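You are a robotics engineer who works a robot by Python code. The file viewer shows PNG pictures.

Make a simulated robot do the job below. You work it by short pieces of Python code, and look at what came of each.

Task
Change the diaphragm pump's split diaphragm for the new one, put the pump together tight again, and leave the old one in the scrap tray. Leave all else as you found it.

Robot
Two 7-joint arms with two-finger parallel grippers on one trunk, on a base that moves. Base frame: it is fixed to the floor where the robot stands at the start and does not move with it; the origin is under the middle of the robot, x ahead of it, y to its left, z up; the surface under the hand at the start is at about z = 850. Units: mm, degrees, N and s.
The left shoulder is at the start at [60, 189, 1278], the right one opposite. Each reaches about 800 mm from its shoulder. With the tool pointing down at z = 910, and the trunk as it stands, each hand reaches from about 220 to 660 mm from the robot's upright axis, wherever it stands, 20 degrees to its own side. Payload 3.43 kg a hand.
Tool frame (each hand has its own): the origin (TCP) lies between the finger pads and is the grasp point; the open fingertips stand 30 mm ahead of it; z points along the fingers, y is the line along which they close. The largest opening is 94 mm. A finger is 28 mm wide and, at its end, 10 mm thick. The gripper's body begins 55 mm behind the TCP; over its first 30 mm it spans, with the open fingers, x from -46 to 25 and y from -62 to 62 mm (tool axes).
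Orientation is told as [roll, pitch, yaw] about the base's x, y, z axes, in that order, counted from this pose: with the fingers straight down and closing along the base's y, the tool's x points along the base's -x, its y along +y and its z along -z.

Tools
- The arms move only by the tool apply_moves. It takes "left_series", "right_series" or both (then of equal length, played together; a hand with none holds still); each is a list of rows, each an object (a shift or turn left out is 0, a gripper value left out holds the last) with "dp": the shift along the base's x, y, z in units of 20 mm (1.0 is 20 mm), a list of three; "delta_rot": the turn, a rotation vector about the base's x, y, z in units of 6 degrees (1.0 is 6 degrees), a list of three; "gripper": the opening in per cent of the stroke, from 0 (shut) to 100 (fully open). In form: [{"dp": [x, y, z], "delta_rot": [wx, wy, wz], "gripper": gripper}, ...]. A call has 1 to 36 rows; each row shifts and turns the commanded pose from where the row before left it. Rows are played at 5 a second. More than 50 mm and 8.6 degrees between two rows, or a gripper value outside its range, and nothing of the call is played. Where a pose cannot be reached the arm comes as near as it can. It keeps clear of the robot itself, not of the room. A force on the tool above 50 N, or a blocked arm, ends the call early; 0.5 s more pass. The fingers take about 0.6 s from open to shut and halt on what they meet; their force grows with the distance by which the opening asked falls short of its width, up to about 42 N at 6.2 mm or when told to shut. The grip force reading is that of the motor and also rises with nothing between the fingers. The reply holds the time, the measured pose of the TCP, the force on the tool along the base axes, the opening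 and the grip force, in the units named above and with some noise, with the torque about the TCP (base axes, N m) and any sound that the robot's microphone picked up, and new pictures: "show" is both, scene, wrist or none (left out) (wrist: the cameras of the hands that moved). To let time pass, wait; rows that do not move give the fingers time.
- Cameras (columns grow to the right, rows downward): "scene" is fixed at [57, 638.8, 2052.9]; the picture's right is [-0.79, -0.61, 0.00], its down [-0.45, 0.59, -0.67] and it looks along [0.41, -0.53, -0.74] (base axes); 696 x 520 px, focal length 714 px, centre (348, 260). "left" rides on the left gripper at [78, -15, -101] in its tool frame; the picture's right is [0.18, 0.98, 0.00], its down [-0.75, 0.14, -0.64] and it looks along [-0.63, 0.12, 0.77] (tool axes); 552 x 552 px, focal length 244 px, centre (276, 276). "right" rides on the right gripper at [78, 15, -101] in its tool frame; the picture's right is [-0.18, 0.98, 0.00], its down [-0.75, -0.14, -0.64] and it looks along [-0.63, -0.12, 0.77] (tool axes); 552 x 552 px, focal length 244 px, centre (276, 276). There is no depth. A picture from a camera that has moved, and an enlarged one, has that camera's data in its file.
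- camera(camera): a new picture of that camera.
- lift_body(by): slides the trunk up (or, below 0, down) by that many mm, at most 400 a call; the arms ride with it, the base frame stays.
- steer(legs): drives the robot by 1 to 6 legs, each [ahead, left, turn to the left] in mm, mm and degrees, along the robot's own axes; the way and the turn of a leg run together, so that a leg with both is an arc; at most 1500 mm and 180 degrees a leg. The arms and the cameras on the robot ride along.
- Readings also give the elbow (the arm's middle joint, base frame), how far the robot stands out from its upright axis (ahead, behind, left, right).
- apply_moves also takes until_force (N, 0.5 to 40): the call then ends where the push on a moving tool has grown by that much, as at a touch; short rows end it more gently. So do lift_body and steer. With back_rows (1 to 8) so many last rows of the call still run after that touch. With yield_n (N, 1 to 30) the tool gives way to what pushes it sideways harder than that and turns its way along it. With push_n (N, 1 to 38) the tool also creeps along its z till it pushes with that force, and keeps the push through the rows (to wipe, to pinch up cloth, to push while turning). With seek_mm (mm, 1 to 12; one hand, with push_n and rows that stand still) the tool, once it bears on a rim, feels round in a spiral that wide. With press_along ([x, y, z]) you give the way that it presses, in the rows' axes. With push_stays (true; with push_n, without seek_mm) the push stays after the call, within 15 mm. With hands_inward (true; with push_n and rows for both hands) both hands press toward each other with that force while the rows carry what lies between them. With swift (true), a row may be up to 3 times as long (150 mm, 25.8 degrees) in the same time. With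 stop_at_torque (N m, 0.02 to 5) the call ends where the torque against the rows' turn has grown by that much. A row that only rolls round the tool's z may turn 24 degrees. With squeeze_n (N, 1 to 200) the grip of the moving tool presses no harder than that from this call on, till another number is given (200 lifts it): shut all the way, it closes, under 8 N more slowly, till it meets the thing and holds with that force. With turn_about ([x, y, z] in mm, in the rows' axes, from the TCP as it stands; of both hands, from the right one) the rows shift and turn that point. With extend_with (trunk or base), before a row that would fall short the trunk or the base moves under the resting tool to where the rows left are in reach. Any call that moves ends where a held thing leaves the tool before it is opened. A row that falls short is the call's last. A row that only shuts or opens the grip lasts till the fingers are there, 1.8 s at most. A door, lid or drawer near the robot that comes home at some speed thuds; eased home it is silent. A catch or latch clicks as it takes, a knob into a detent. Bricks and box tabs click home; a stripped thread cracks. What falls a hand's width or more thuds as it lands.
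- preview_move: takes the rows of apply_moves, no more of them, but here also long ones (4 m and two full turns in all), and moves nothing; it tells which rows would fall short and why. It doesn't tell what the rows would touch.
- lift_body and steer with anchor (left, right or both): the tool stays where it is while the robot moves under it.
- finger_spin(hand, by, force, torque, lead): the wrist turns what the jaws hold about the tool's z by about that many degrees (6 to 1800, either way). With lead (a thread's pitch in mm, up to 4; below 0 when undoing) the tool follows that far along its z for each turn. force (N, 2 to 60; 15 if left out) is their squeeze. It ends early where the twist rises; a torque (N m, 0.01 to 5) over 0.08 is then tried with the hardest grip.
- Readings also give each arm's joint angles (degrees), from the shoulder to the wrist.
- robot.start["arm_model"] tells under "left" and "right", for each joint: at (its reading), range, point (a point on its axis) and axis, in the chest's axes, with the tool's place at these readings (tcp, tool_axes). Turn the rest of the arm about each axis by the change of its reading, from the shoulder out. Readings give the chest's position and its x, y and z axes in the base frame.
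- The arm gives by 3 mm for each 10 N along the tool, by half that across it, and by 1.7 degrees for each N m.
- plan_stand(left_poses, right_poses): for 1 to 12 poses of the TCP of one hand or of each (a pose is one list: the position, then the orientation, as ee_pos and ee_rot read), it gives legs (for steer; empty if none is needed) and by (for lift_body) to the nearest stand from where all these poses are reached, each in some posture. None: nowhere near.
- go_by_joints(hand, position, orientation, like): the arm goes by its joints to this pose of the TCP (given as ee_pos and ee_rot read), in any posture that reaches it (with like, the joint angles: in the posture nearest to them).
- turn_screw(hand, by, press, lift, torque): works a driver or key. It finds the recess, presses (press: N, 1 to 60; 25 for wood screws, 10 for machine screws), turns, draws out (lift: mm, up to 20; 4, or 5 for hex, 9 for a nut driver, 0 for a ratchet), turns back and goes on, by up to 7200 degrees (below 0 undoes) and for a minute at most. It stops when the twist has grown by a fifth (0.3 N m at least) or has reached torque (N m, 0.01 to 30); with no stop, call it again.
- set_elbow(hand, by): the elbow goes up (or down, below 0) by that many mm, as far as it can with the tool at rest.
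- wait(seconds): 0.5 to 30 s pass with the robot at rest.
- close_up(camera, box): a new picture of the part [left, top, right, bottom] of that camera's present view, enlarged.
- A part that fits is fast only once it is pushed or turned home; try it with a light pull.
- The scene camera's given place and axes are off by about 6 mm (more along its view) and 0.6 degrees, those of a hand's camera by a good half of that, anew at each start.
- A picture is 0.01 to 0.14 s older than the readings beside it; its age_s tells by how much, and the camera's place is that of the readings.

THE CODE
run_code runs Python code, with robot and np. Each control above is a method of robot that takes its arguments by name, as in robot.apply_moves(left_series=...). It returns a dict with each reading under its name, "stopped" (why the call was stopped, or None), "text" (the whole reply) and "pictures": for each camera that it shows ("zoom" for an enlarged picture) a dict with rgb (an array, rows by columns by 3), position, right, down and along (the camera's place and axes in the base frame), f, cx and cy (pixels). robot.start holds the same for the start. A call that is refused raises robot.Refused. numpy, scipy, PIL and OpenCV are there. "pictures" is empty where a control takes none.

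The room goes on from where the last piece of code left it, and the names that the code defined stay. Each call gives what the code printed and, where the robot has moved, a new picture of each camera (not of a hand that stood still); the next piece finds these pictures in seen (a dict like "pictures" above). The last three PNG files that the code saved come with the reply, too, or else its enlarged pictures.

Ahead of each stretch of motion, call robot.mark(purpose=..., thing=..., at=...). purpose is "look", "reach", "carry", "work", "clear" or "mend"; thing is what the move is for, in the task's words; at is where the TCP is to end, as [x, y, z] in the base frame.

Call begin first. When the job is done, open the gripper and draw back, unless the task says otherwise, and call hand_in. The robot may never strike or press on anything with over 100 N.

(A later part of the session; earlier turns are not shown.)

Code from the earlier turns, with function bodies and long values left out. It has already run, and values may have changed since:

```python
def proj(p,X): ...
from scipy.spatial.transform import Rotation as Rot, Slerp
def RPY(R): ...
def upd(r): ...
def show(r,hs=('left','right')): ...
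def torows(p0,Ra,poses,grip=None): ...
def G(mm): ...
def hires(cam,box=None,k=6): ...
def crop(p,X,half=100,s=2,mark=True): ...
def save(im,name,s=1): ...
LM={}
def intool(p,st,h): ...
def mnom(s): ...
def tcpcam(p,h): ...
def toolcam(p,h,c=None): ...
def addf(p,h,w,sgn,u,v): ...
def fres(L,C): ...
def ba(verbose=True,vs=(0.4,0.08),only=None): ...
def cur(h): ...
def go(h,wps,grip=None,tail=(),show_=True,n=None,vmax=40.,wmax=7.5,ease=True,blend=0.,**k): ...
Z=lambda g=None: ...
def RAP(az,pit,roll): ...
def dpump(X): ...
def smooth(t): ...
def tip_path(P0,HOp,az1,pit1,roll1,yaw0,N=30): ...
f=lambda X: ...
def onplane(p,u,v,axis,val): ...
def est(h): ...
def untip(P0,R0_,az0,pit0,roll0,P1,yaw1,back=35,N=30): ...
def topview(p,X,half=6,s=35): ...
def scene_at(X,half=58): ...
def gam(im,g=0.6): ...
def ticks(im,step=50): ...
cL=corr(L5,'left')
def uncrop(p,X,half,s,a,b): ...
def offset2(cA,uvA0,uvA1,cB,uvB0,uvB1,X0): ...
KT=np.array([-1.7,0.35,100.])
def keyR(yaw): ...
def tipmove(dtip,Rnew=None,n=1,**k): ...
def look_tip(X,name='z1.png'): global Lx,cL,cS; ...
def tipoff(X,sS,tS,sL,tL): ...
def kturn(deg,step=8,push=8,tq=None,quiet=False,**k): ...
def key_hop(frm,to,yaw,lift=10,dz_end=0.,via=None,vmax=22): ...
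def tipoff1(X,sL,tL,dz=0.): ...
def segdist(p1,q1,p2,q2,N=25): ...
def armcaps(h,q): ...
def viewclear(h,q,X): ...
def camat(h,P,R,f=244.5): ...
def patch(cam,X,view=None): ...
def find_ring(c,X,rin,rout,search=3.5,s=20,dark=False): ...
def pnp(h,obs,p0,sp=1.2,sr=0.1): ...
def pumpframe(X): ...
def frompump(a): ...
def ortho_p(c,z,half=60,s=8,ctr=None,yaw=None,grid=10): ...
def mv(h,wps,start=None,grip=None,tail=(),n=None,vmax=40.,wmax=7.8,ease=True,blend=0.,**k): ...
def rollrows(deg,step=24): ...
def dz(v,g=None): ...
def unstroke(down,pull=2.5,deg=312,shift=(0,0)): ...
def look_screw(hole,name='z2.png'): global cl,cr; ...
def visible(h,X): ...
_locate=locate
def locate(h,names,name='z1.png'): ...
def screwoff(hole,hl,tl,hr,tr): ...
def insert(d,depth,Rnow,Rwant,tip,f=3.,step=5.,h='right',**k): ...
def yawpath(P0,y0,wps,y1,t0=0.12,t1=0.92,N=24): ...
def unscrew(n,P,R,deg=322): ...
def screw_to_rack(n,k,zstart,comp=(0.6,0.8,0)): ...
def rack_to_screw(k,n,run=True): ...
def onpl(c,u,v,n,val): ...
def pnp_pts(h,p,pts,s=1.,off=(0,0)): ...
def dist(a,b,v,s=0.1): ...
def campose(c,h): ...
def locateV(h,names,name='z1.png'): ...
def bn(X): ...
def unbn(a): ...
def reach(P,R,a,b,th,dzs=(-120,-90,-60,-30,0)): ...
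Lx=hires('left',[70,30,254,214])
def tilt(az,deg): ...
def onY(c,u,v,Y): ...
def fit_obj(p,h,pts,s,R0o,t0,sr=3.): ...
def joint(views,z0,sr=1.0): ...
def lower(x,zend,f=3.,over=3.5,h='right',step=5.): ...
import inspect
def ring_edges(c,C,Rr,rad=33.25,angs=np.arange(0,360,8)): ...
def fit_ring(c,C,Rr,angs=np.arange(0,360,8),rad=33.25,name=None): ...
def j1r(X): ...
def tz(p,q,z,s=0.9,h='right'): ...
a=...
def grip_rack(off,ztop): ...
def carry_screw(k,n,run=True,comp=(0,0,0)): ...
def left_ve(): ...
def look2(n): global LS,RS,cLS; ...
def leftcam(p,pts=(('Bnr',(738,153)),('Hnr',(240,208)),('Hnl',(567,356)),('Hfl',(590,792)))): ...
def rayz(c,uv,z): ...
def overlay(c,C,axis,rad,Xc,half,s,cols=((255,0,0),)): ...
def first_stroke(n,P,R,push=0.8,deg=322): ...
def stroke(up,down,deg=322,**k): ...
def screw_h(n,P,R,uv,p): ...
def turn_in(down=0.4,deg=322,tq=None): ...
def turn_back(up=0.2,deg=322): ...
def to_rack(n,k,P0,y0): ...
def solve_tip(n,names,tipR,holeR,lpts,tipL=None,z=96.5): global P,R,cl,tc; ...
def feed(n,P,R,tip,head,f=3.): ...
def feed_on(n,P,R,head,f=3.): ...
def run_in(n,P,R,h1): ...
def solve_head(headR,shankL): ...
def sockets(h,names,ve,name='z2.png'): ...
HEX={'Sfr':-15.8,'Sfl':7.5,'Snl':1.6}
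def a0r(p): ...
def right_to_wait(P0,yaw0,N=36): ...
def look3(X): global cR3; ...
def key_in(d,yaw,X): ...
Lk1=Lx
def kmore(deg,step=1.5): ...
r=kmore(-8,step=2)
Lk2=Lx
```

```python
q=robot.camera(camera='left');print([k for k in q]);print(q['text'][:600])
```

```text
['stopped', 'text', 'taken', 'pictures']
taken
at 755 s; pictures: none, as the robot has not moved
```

```python
r=kmore(-4,step=2)
print(r['left_wrist_torque'])
def key_next(frm,to,yaw,via=None,relax=4.,sunk=2.7,pushed=2.0,run=True):
    """ease the twist, draw the key out and bring it 3 mm over the next screw"""
    P,R=est('left');T0=P+R@KT;y0=RPY(R)[2]
    Rr=Rot.from_euler('z',relax,degrees=True).as_matrix()@R
    T0c=T0-[0,0,pushed]          # commanded tip, lower by the push
    T1=T0+(to-frm);T1[2]=T0[2]+sunk+3
    tips=[T0,T0+[0,0,4],T0+[0,0,12]];Rs=[Rr,Rr,Rr];y0+=relax
    dist=np.linalg.norm((T1-T0)[:2])
    if via is None:
        n=int(max(np.ceil(abs(yaw-y0)/8.),np.ceil(dist/22)+1))
        for i in range(1,n+1):
            s=smooth(i/n);q=T0+(T1-T0)*s;q[2]=T0[2]+12+5*np.sin(np.pi*i/n);tips.append(q);Rs.append(keyR(y0+(yaw-y0)*i/n))
    else:
        D=(T1-T0)*[1,1,0];h=via-T0[2]
        pts=[(0.02,0.55),(0.1,0.85),(0.25,1),(0.43,1.02),(0.61,1.02),(0.78,1),(0.92,0.85),(0.99,0.55),(1,0.27)]
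        for i,(s,z) in enumerate(pts):
            tips.append(T0+D*s+[0,0,h*z]);Rs.append(keyR(y0+(yaw-y0)*min(1,(i+1)/8)))
    tips.append(T1);Rs.append(keyR(yaw))
    print('tip clear',[round(dpump(q)) for q in tips])
    rows=torows(T0c,R,list(zip(tips,Rs)))+[Z()]
    k={'turn_about':(R@KT).tolist()}
    pv=robot.preview_move(left_series=torows(T0c-R@KT,R,[(q-Q@KT,Q) for q,Q in zip(tips,Rs)]+[(T1-keyR(yaw-45)@KT-[0,0,6],keyR(yaw-45))]))['text'];print(pv)
    if not(run and pv.startswith('every')): return None
    robot.mark(purpose='carry',thing='hex key to the next head screw',at=(T1-Rs[-1]@KT).tolist())
    r=upd(robot.apply_moves(left_series=rows,**k));show(r,('left',));return r
r=key_next(LM['Sfl'],LM['Snr'],22.,via=1078)
if r: look3(LM['Snr'])
```

```text
t 755.9 stopped: None
  left [429.2, 9.1, 1119.3] [0.4, 0.5, -26.5] F [-2.3, 2.2, 5.6] T [0.02, 0.01, 0.42] w 3.4 gf 41.8 j [-25.3, 17.0, 25.9, 99.5, -0.7, 38.1, -0.8]
[0.02, 0.01, 0.42]
tip clear [0, 0, 8, 29, 21, 14, 14, 14, 13, 19, 26, 12, 2]
every row is in reach
t 759.0 stopped: None
  left [332.6, -50.9, 1125.7] [-0.3, 0.4, 20.8] F [-0.8, 0.7, -0.4] T [0.02, -0.01, 0.01] w 2.9 gf 41.5 j [-41.8, 8.0, 28.9, 109.7, 0.9, 33.2, 61.9]
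tip by readings [0.21 1.51 2.77] [-0.3   0.38 20.82]
at 759 s; pictures: scene, left, z1.png
```

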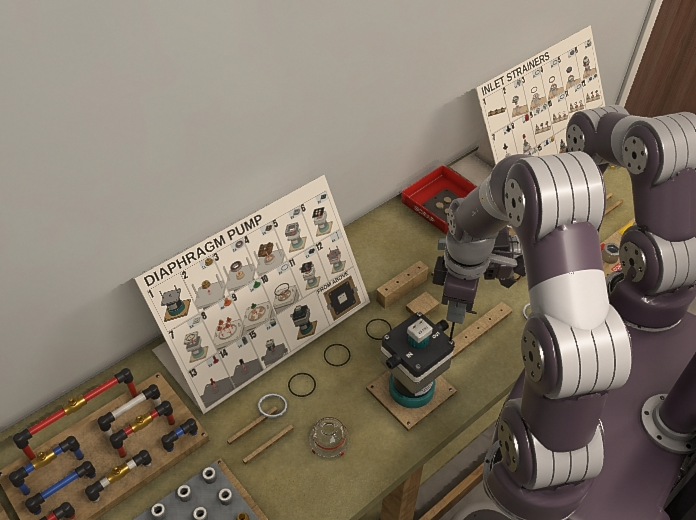

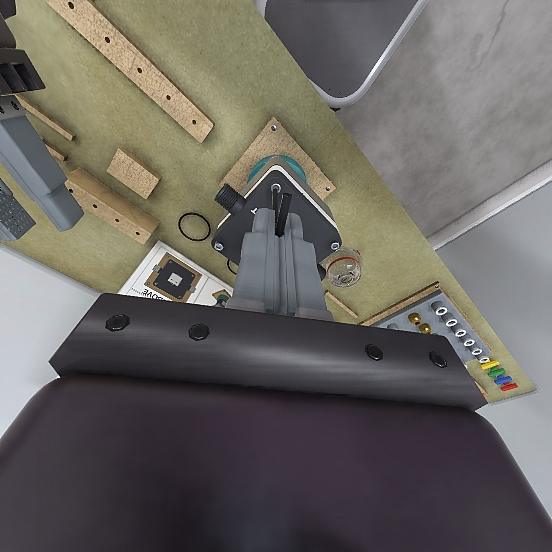

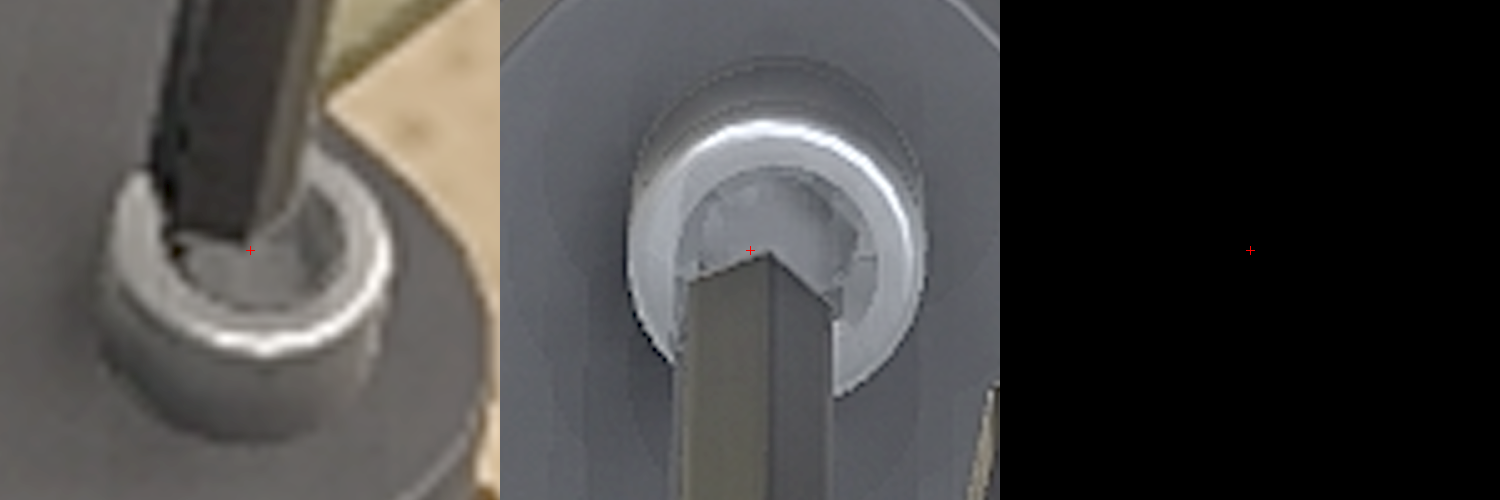

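```python
d=tipoff(LM['Snr'],(252,243),(303,186),(276,262),(269,254))
if np.linalg.norm(d[:2])<3 and 1.5<d[2]<5:
    r=key_in(d,HEX['Snr'],LM['Snr'])
    look_tip(LM['Snr'])
```

```text
tip offset [1.21 0.05 2.77] res [ 0.14  0.13 -0.05  0.07]
t 761.1 stopped: stopped in row 7 (left hand): the force on the tool changed by as much as was asked; the commanded pose now lies on the row's line, as far along as the tool got
  left [334.2, -52.3, 1119.1] [-0.3, 0.8, 22.3] F [-0.1, 0.8, 0.0] T [0.03, 0.01, -0.01] w 2.9 gf 42.1 j [-41.7, 8.6, 29.1, 109.5, 1.5, 32.8, 62.7]
sank below the top by 2.9286408588430803
tip by readings [ 0.52  0.7  -2.93] [-0.26  0.77 22.24]
at 761 s; pictures: scene, left, z1.png
```

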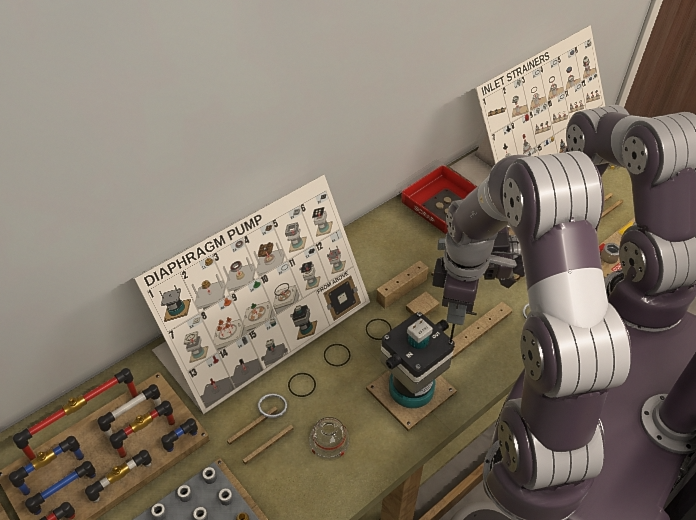

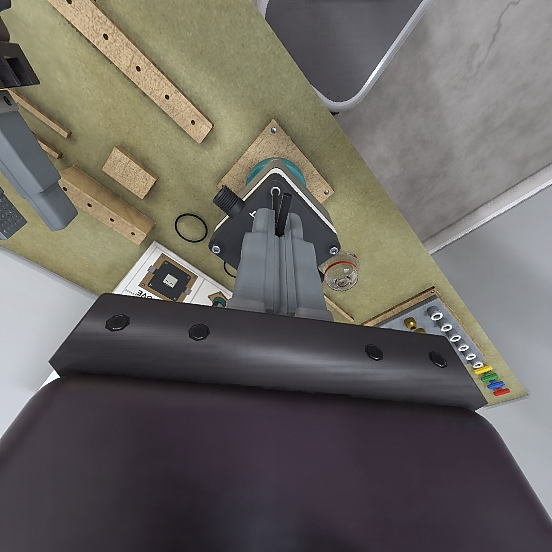

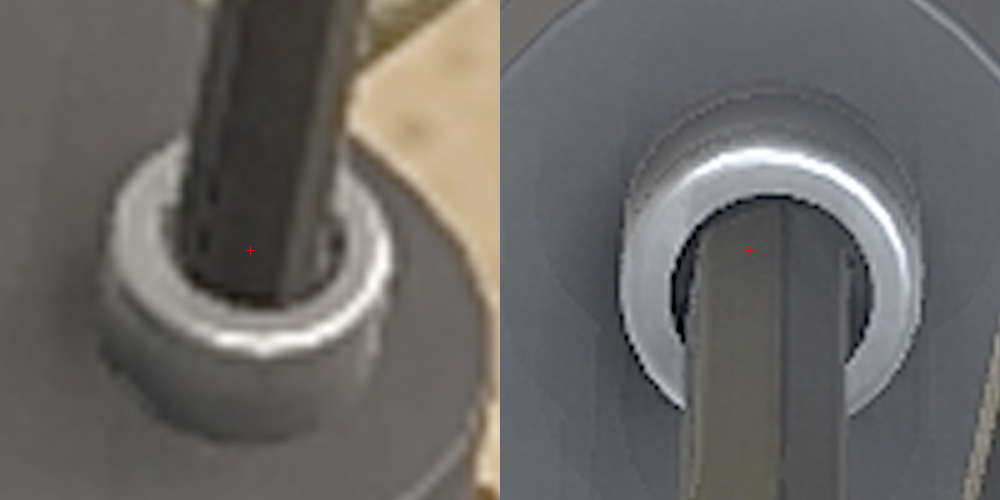

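```python
robot.mark(purpose='work',thing='head screw nr',at=(LM['Snr']+[0,0,97.3]).tolist())
r=kturn(-42,step=3,push=6,tq=0.42)
Lk2=Lx;look_tip(LM['Snr']);save(np.hstack([Lnow['rgb'],Lk2['rgb'],Lx['rgb']]),'z2.png')
```

```text
t 766.3 stopped: None
  left [333.9, -52.2, 1118.9] [0.0, 0.9, -19.3] F [-2.5, 1.0, 8.1] T [0.11, -0.06, 0.4] w 3.0 gf 42.2 j [-41.9, 9.1, 29.2, 108.8, 0.6, 33.8, 22.2]
tip by readings [-0.81  0.93 -3.04] [  0.01   0.89 -19.26]
at 766 s; pictures: scene, left, z1.png, z2.png
```

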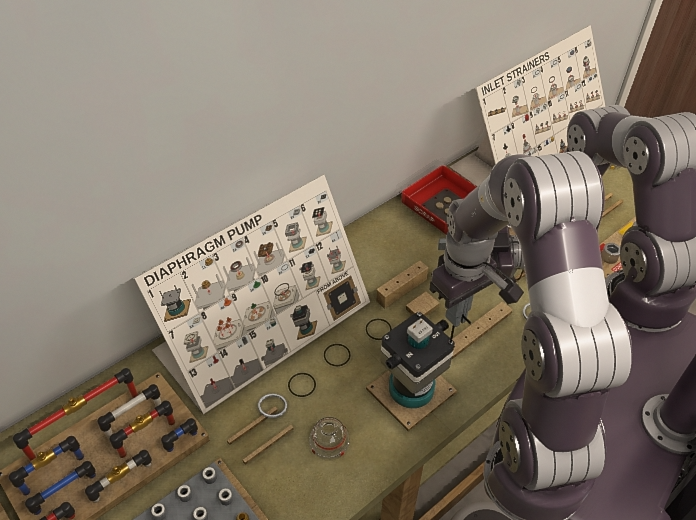

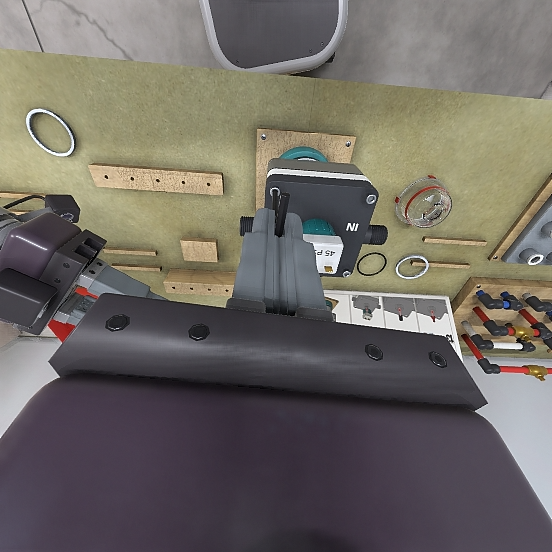

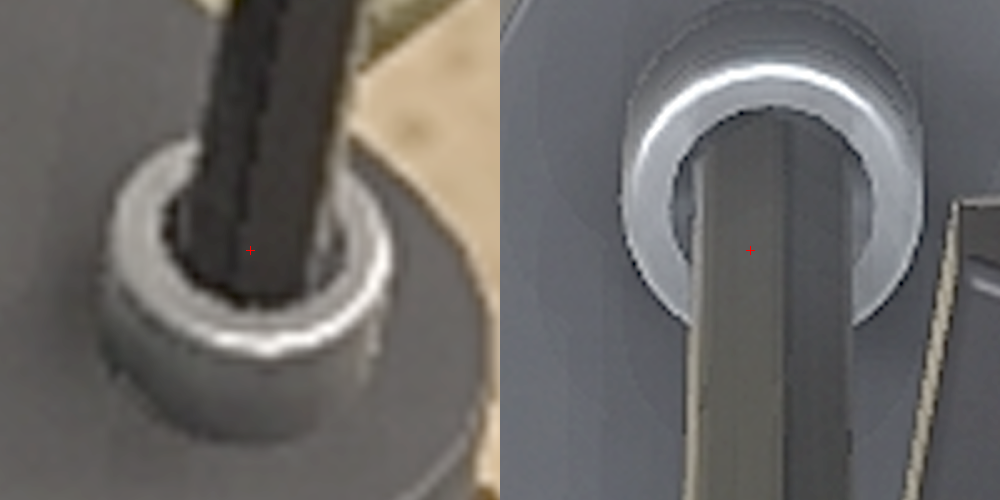

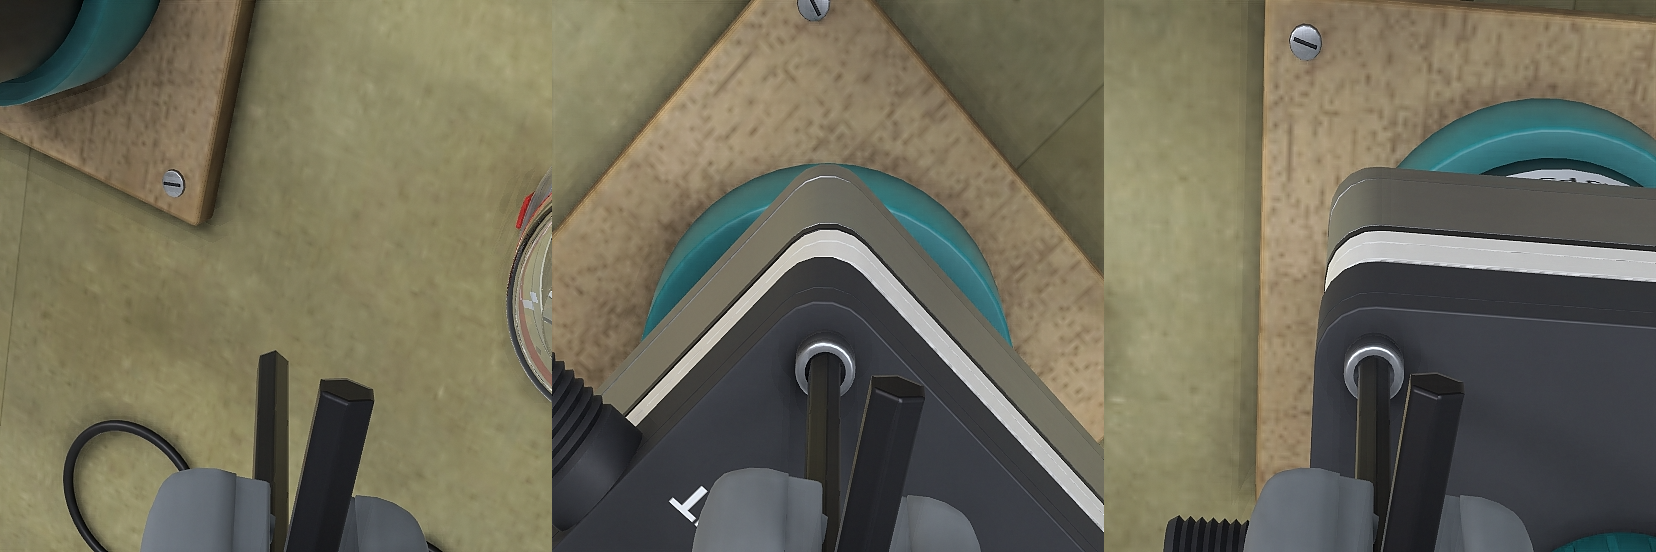

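```python
r=key_next(LM['Snr'],LM['Snl'],HEX['Snl'],pushed=2.4)
if r: look_tip(LM['Snl'])
```

```text
tip clear [0, 1, 9, 11, 13, 13, 11, 9, 2]
every row is in reach
t 768.7 stopped: None
  left [351.6, 27.8, 1126.4] [-0.7, 0.5, 1.1] F [-0.6, 0.6, 0.6] T [0.01, -0.02, 0.01] w 2.9 gf 41.9 j [-27.7, 2.3, 30.7, 116.2, 1.7, 30.7, 27.3]
tip by readings [0.42 1.2  3.33] [-0.71  0.45  1.12]
at 769 s; pictures: scene, left, z1.png
```

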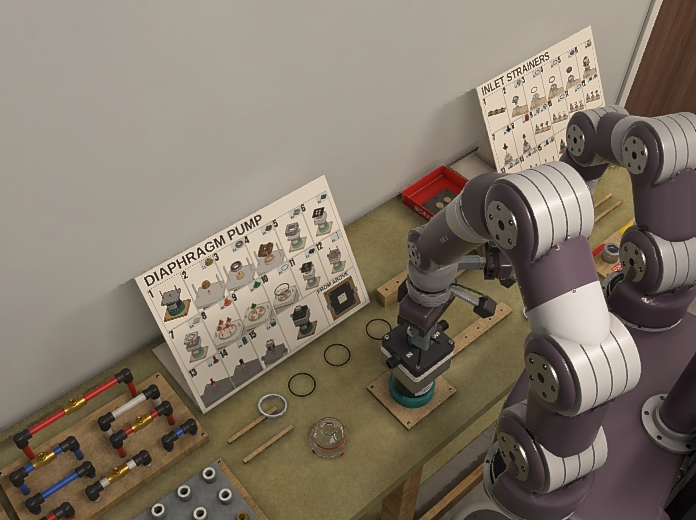

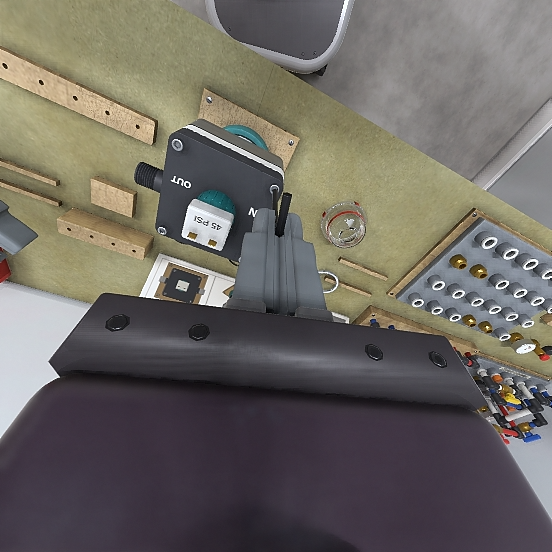

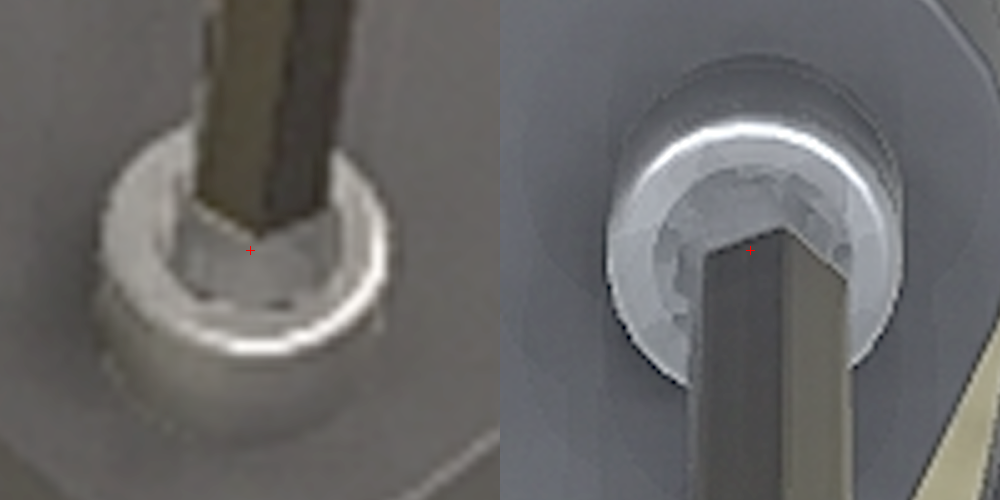

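```python
d=tipoff(LM['Snl'],(245,242),(329,207),(256,262),(285,227))
if np.linalg.norm(d[:2])<3 and 1.5<d[2]<5:
    r=key_in(d,HEX['Snl'],LM['Snl'])
    look_tip(LM['Snl'])
```

```text
tip offset [-0.44  0.39  4.59] res [ 0.33  0.34 -0.07  0.21]
t 770.3 stopped: stopped in row 6 (left hand): the force on the tool changed by as much as was asked; the commanded pose now lies on the row's line, as far along as the tool got
  left [351.8, 26.1, 1121.2] [0.1, 0.9, 1.6] F [-0.3, 0.3, -0.7] T [-0.04, 0.08, -0.02] w 2.9 gf 42.1 j [-28.3, 3.9, 30.9, 115.1, 0.7, 30.9, 29.2]
sank below the top by 0.4152687445609029
tip by readings [ 0.28  1.03 -1.68] [0.11 0.92 1.56]
at 770 s; pictures: scene, left, z1.png
```

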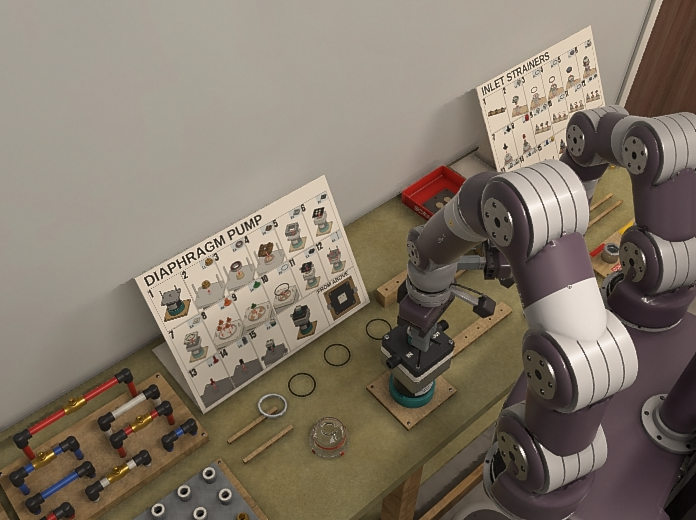

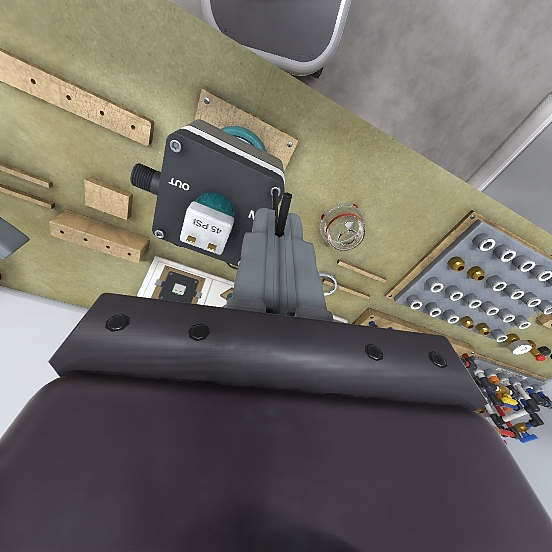

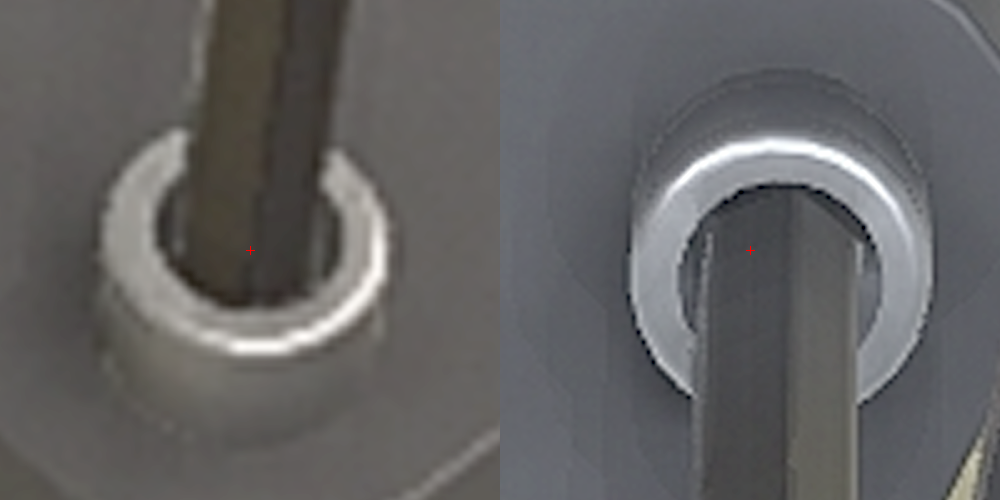

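```python
P,R=est('left')
r=upd(robot.apply_moves(left_series=[Z(),Z(),Z()],push_n=8,press_along=[0,0,-1]));show(r,('left',))
look_tip(LM['Snl'])
```

```text
t 771.1 stopped: None
  left [351.6, 25.8, 1121.0] [0.2, 0.8, 1.6] F [-1.9, 0.3, 8.0] T [0.05, 0.17, 0.01] w 2.9 gf 41.7 j [-28.4, 4.0, 30.9, 115.0, 0.6, 30.8, 29.4]
tip by readings [ 0.23  0.93 -1.91] [0.19 0.82 1.56]
at 771 s; pictures: scene, z1.png
```

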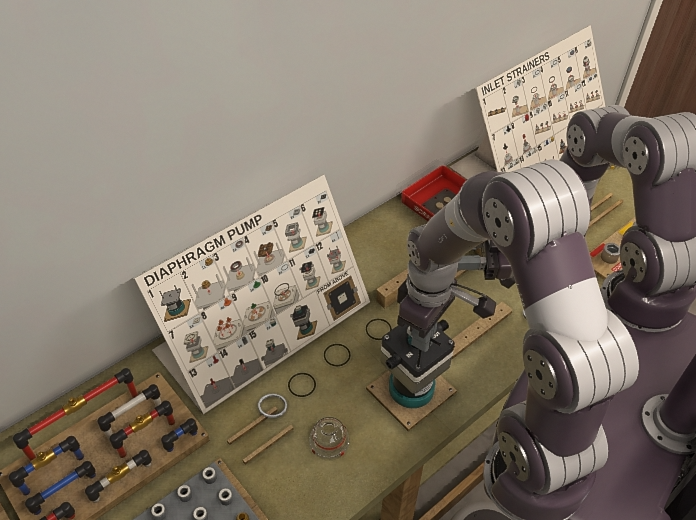

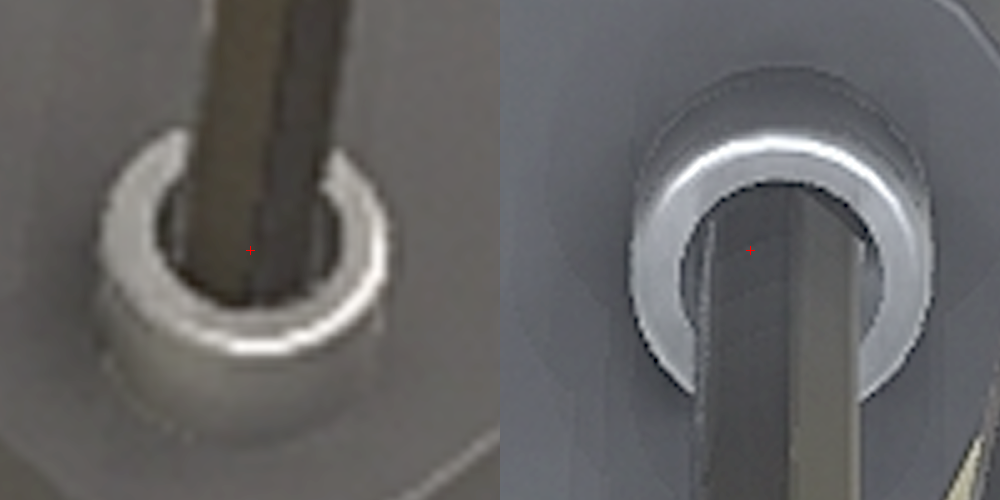

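```python
X=LM['Snl'];uv=uncrop(cL,X,50,5,282,275);print(uv)
tcl=toolcam(Lx,'left')
for dep in(0.5,1,1.5,2,2.7,3.2): print(dep,proj(tcl,KT-[0,0,dep]))
ims=[gam(crop(p,(272,372),45,5.5,mark=False),0.7) for p in(Lk1,Lk2,Lx)]
save(np.hstack(ims),'z1.png')
```

```text
(np.float64(273.5966826037264), np.float64(373.7814585320322))
0.5 [272.   368.42]
1 [271.98 369.8 ]
1.5 [271.95 371.19]
2 [271.93 372.59]
2.7 [271.9  374.56]
3.2 [271.87 375.97]
at 771 s; pictures: z1.png
```

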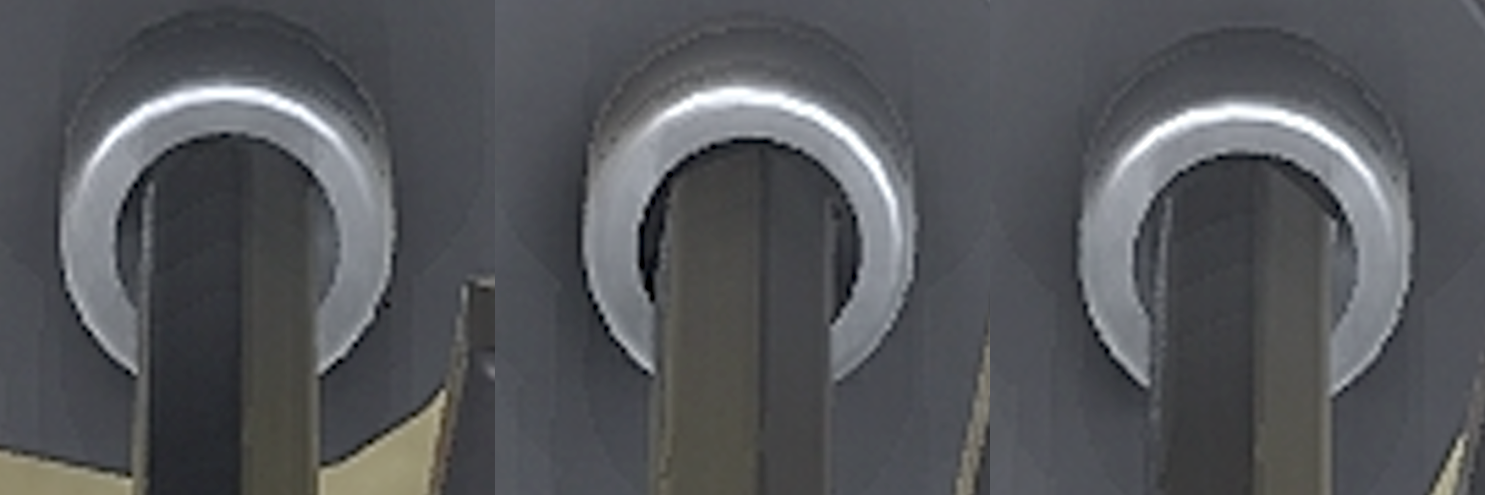

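```python
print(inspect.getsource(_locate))
P,R,ve=locate('left',['Snr','Sfr','T0','T1','T2','T3','K0','K1','K2','K3'],name='z2.png')
print('tip',P+R@KT-LM['Snl'])
a=hires('left',[184,130,368,314]);save(a,'z1.png',0.9)
```

```text
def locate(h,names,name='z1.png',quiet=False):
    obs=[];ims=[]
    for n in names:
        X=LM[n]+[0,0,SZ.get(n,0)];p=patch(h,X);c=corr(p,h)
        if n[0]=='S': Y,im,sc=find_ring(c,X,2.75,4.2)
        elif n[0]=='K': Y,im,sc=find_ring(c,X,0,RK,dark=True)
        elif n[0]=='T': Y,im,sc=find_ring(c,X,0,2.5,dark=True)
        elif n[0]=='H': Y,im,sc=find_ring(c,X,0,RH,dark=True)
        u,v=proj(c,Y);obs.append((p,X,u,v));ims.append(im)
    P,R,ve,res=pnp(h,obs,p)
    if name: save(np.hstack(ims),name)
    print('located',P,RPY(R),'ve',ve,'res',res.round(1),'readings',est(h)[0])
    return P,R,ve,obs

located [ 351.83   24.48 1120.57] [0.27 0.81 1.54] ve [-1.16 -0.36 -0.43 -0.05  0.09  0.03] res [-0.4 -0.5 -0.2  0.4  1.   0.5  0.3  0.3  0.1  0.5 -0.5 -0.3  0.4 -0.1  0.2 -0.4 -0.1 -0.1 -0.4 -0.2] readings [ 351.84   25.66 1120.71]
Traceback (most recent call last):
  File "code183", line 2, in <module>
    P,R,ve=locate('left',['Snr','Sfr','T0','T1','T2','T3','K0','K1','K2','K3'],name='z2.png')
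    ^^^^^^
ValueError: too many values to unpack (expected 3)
at 771 s; pictures: none, as the robot has not moved
```

```python
robot.mark(purpose='work',thing='head screw nl',at=(LM['Snl']+[0,0,97.3]).tolist())
r=kturn(-33,step=3,push=8,tq=0.42)
Lk2=Lx;look_tip(LM['Snl'])
ims=[gam(crop(p,(272,372),45,5.5,mark=False),0.7) for p in(Lk1,Lk2,Lx)];save(np.hstack(ims),'z2.png')
```

```text
t 773.7 stopped: None
  left [351.6, 26.1, 1121.1] [0.1, 0.8, -31.0] F [-0.4, 1.4, 9.7] T [0.06, 0.05, 0.21] w 2.9 gf 42.2 j [-28.6, 3.9, 31.0, 115.0, -0.4, 30.7, -2.2]
tip by readings [ 0.87  0.67 -2.  ] [  0.14   0.78 -31.02]
at 774 s; pictures: scene, left, z1.png, z2.png
```

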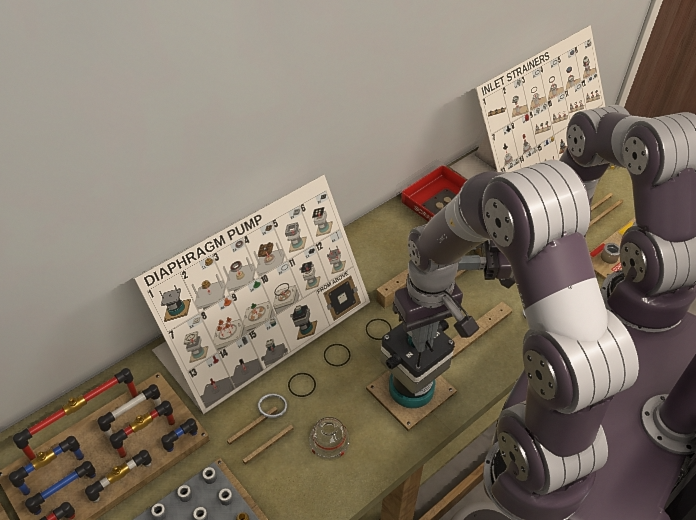

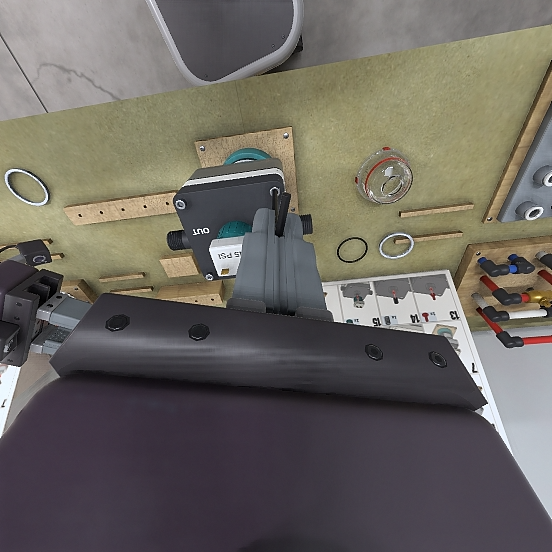

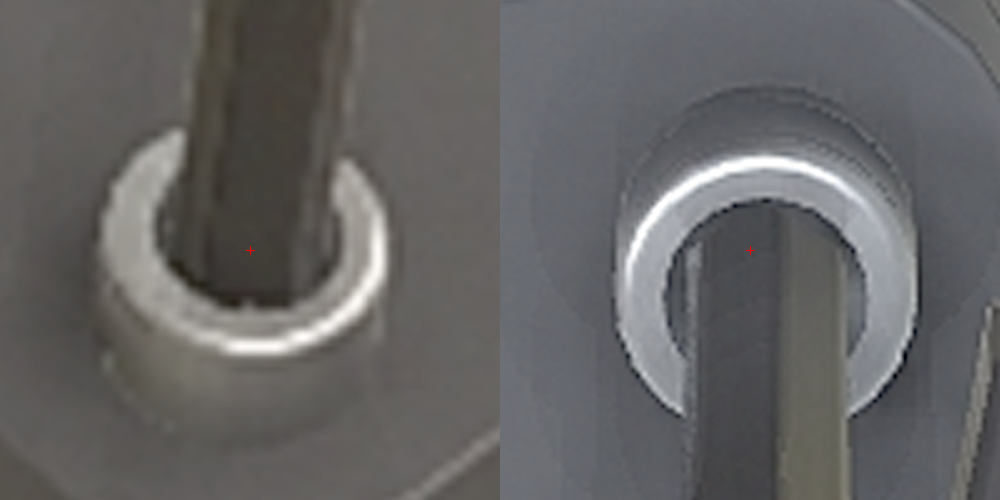

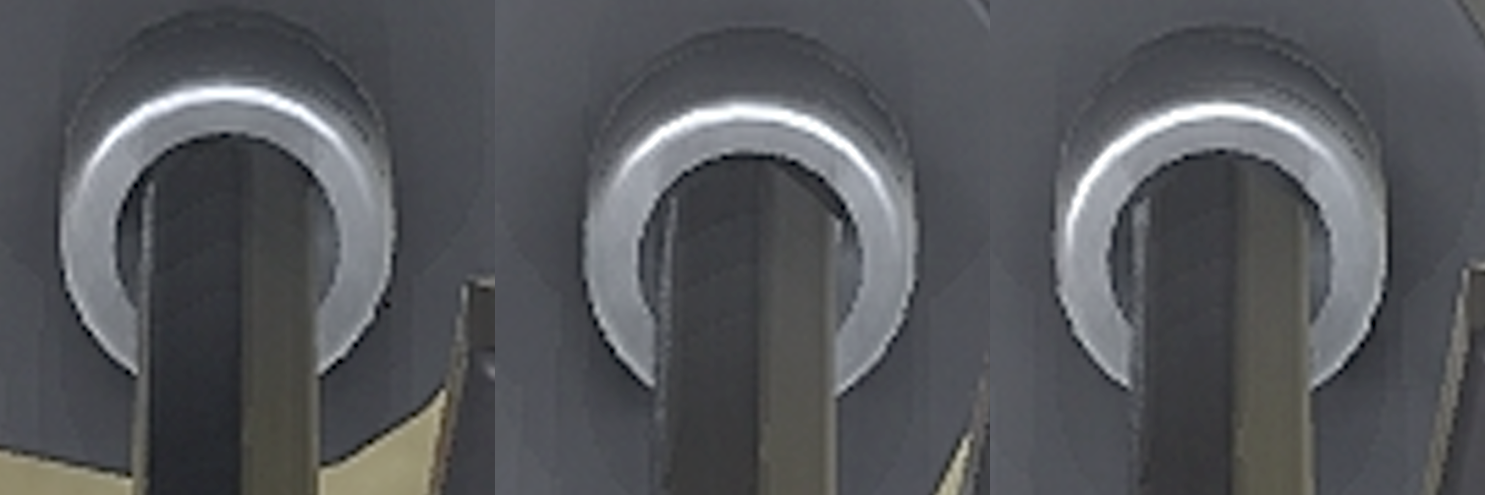

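```python
r=kturn(-21,step=3,push=8,tq=0.25)
Lk2=Lx;look_tip(LM['Snl']);save(np.hstack([Lnow['rgb'],Lk2['rgb'],Lx['rgb']]),'z2.png')
```

```text
t 775.4 stopped: None
  left [351.8, 26.3, 1121.1] [0.3, 0.8, -51.8] F [-1.4, 0.6, 9.0] T [0.09, -0.03, 0.34] w 3.0 gf 42.0 j [-28.7, 4.0, 31.0, 115.0, -0.9, 30.7, -22.3]
tip by readings [ 1.18  0.59 -2.11] [  0.23   0.82 -51.81]
at 775 s; pictures: scene, left, z1.png, z2.png
```

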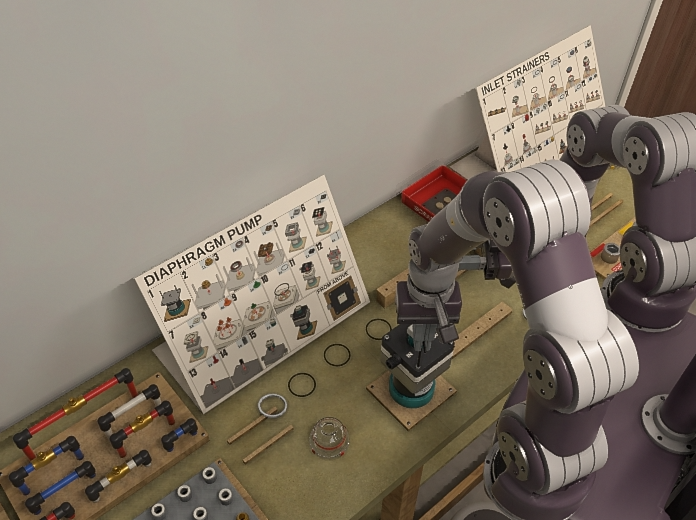

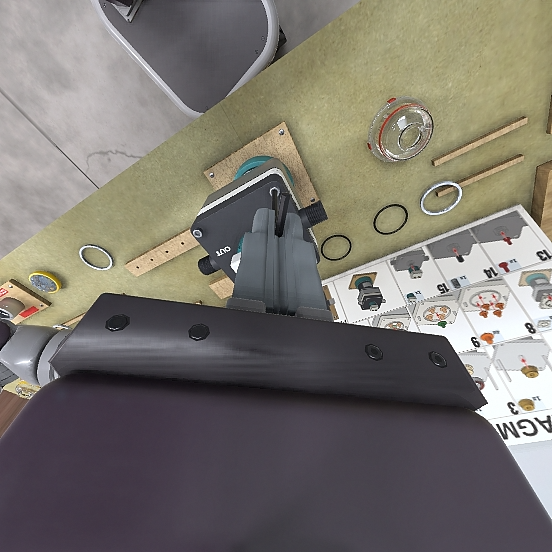

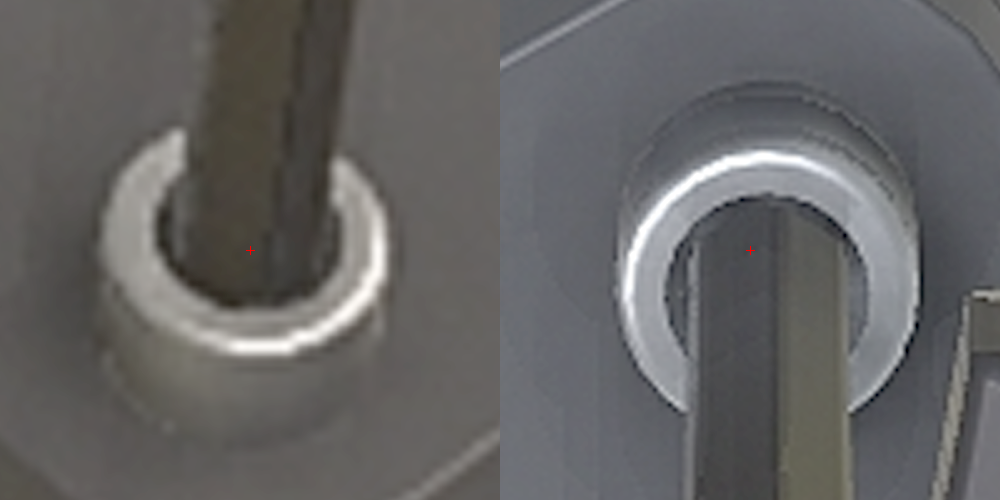

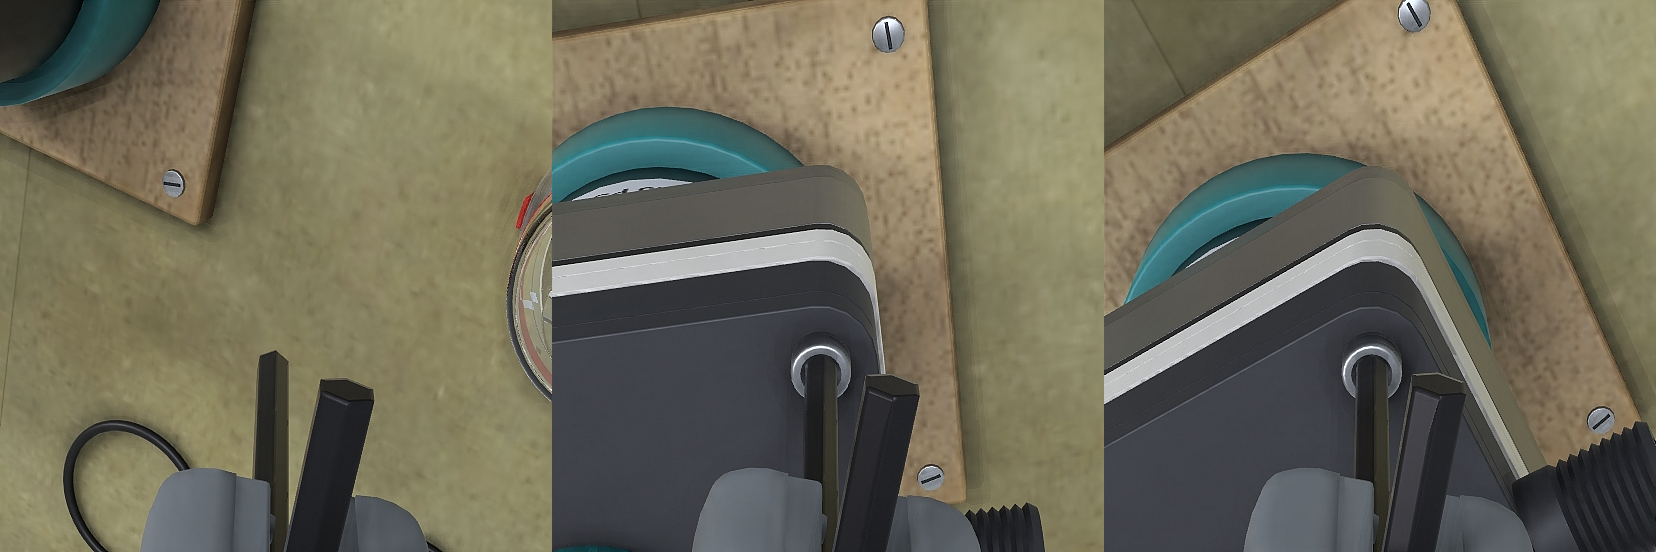

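```python
r=kturn(-12,step=3,push=8,tq=0.2)
print(r['left_wrist_torque'])
```

```text
t 776.6 stopped: None
  left [351.8, 26.3, 1121.1] [0.2, 0.9, -63.9] F [-0.4, 0.8, 9.3] T [0.14, -0.04, 0.38] w 3.6 gf 42.2 j [-28.8, 4.0, 30.9, 115.1, -1.2, 30.6, -34.0]
[0.14, -0.04, 0.38]
at 777 s; pictures: scene, left
```

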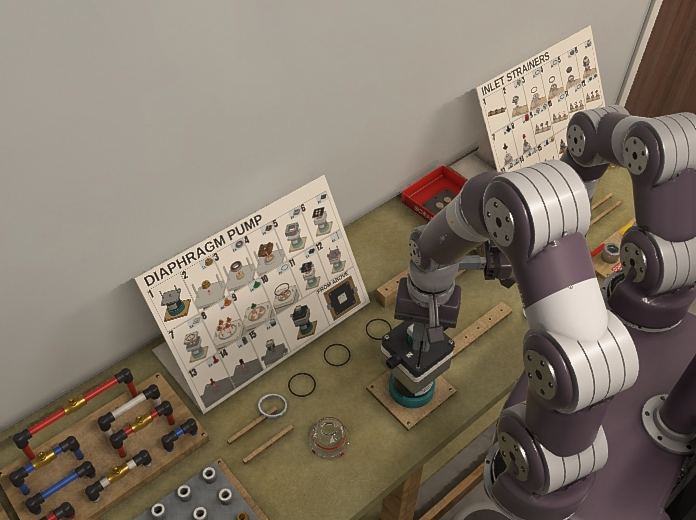

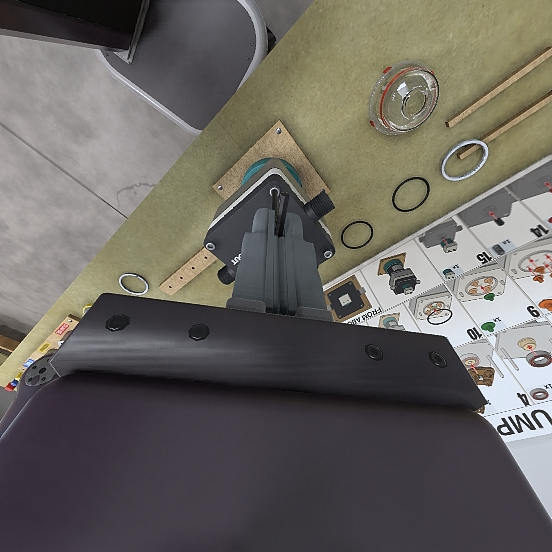

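```python
Lk2=Lx;look_tip(LM['Snl']);Lk3=Lx
r=key_next(LM['Snl'],LM['Sfr'],HEX['Sfr'],via=1080,relax=5.,pushed=2.7)
if r: look3(LM['Sfr']);save(np.hstack([Lk2['rgb'],Lk3['rgb'],Lx['rgb']]),'z2.png')
```

```text
tip by readings [ 0.93  0.79 -2.36] [  0.24   0.92 -63.93]
tip clear [0, 1, 9, 28, 19, 15, 16, 16, 16, 22, 29, 13, 3]
every row is in reach
t 779.6 stopped: None
  left [411.1, -67.7, 1124.2] [-0.4, 0.2, -16.3] F [0.3, 0.1, -0.5] T [0.0, -0.02, 0.01] w 3.3 gf 41.9 j [-36.1, 20.1, 24.0, 94.9, 0.7, 41.0, 19.3]
tip by readings [0.48 1.22 1.7 ] [ -0.43   0.22 -16.28]
at 780 s; pictures: scene, left, z1.png, z2.png
```

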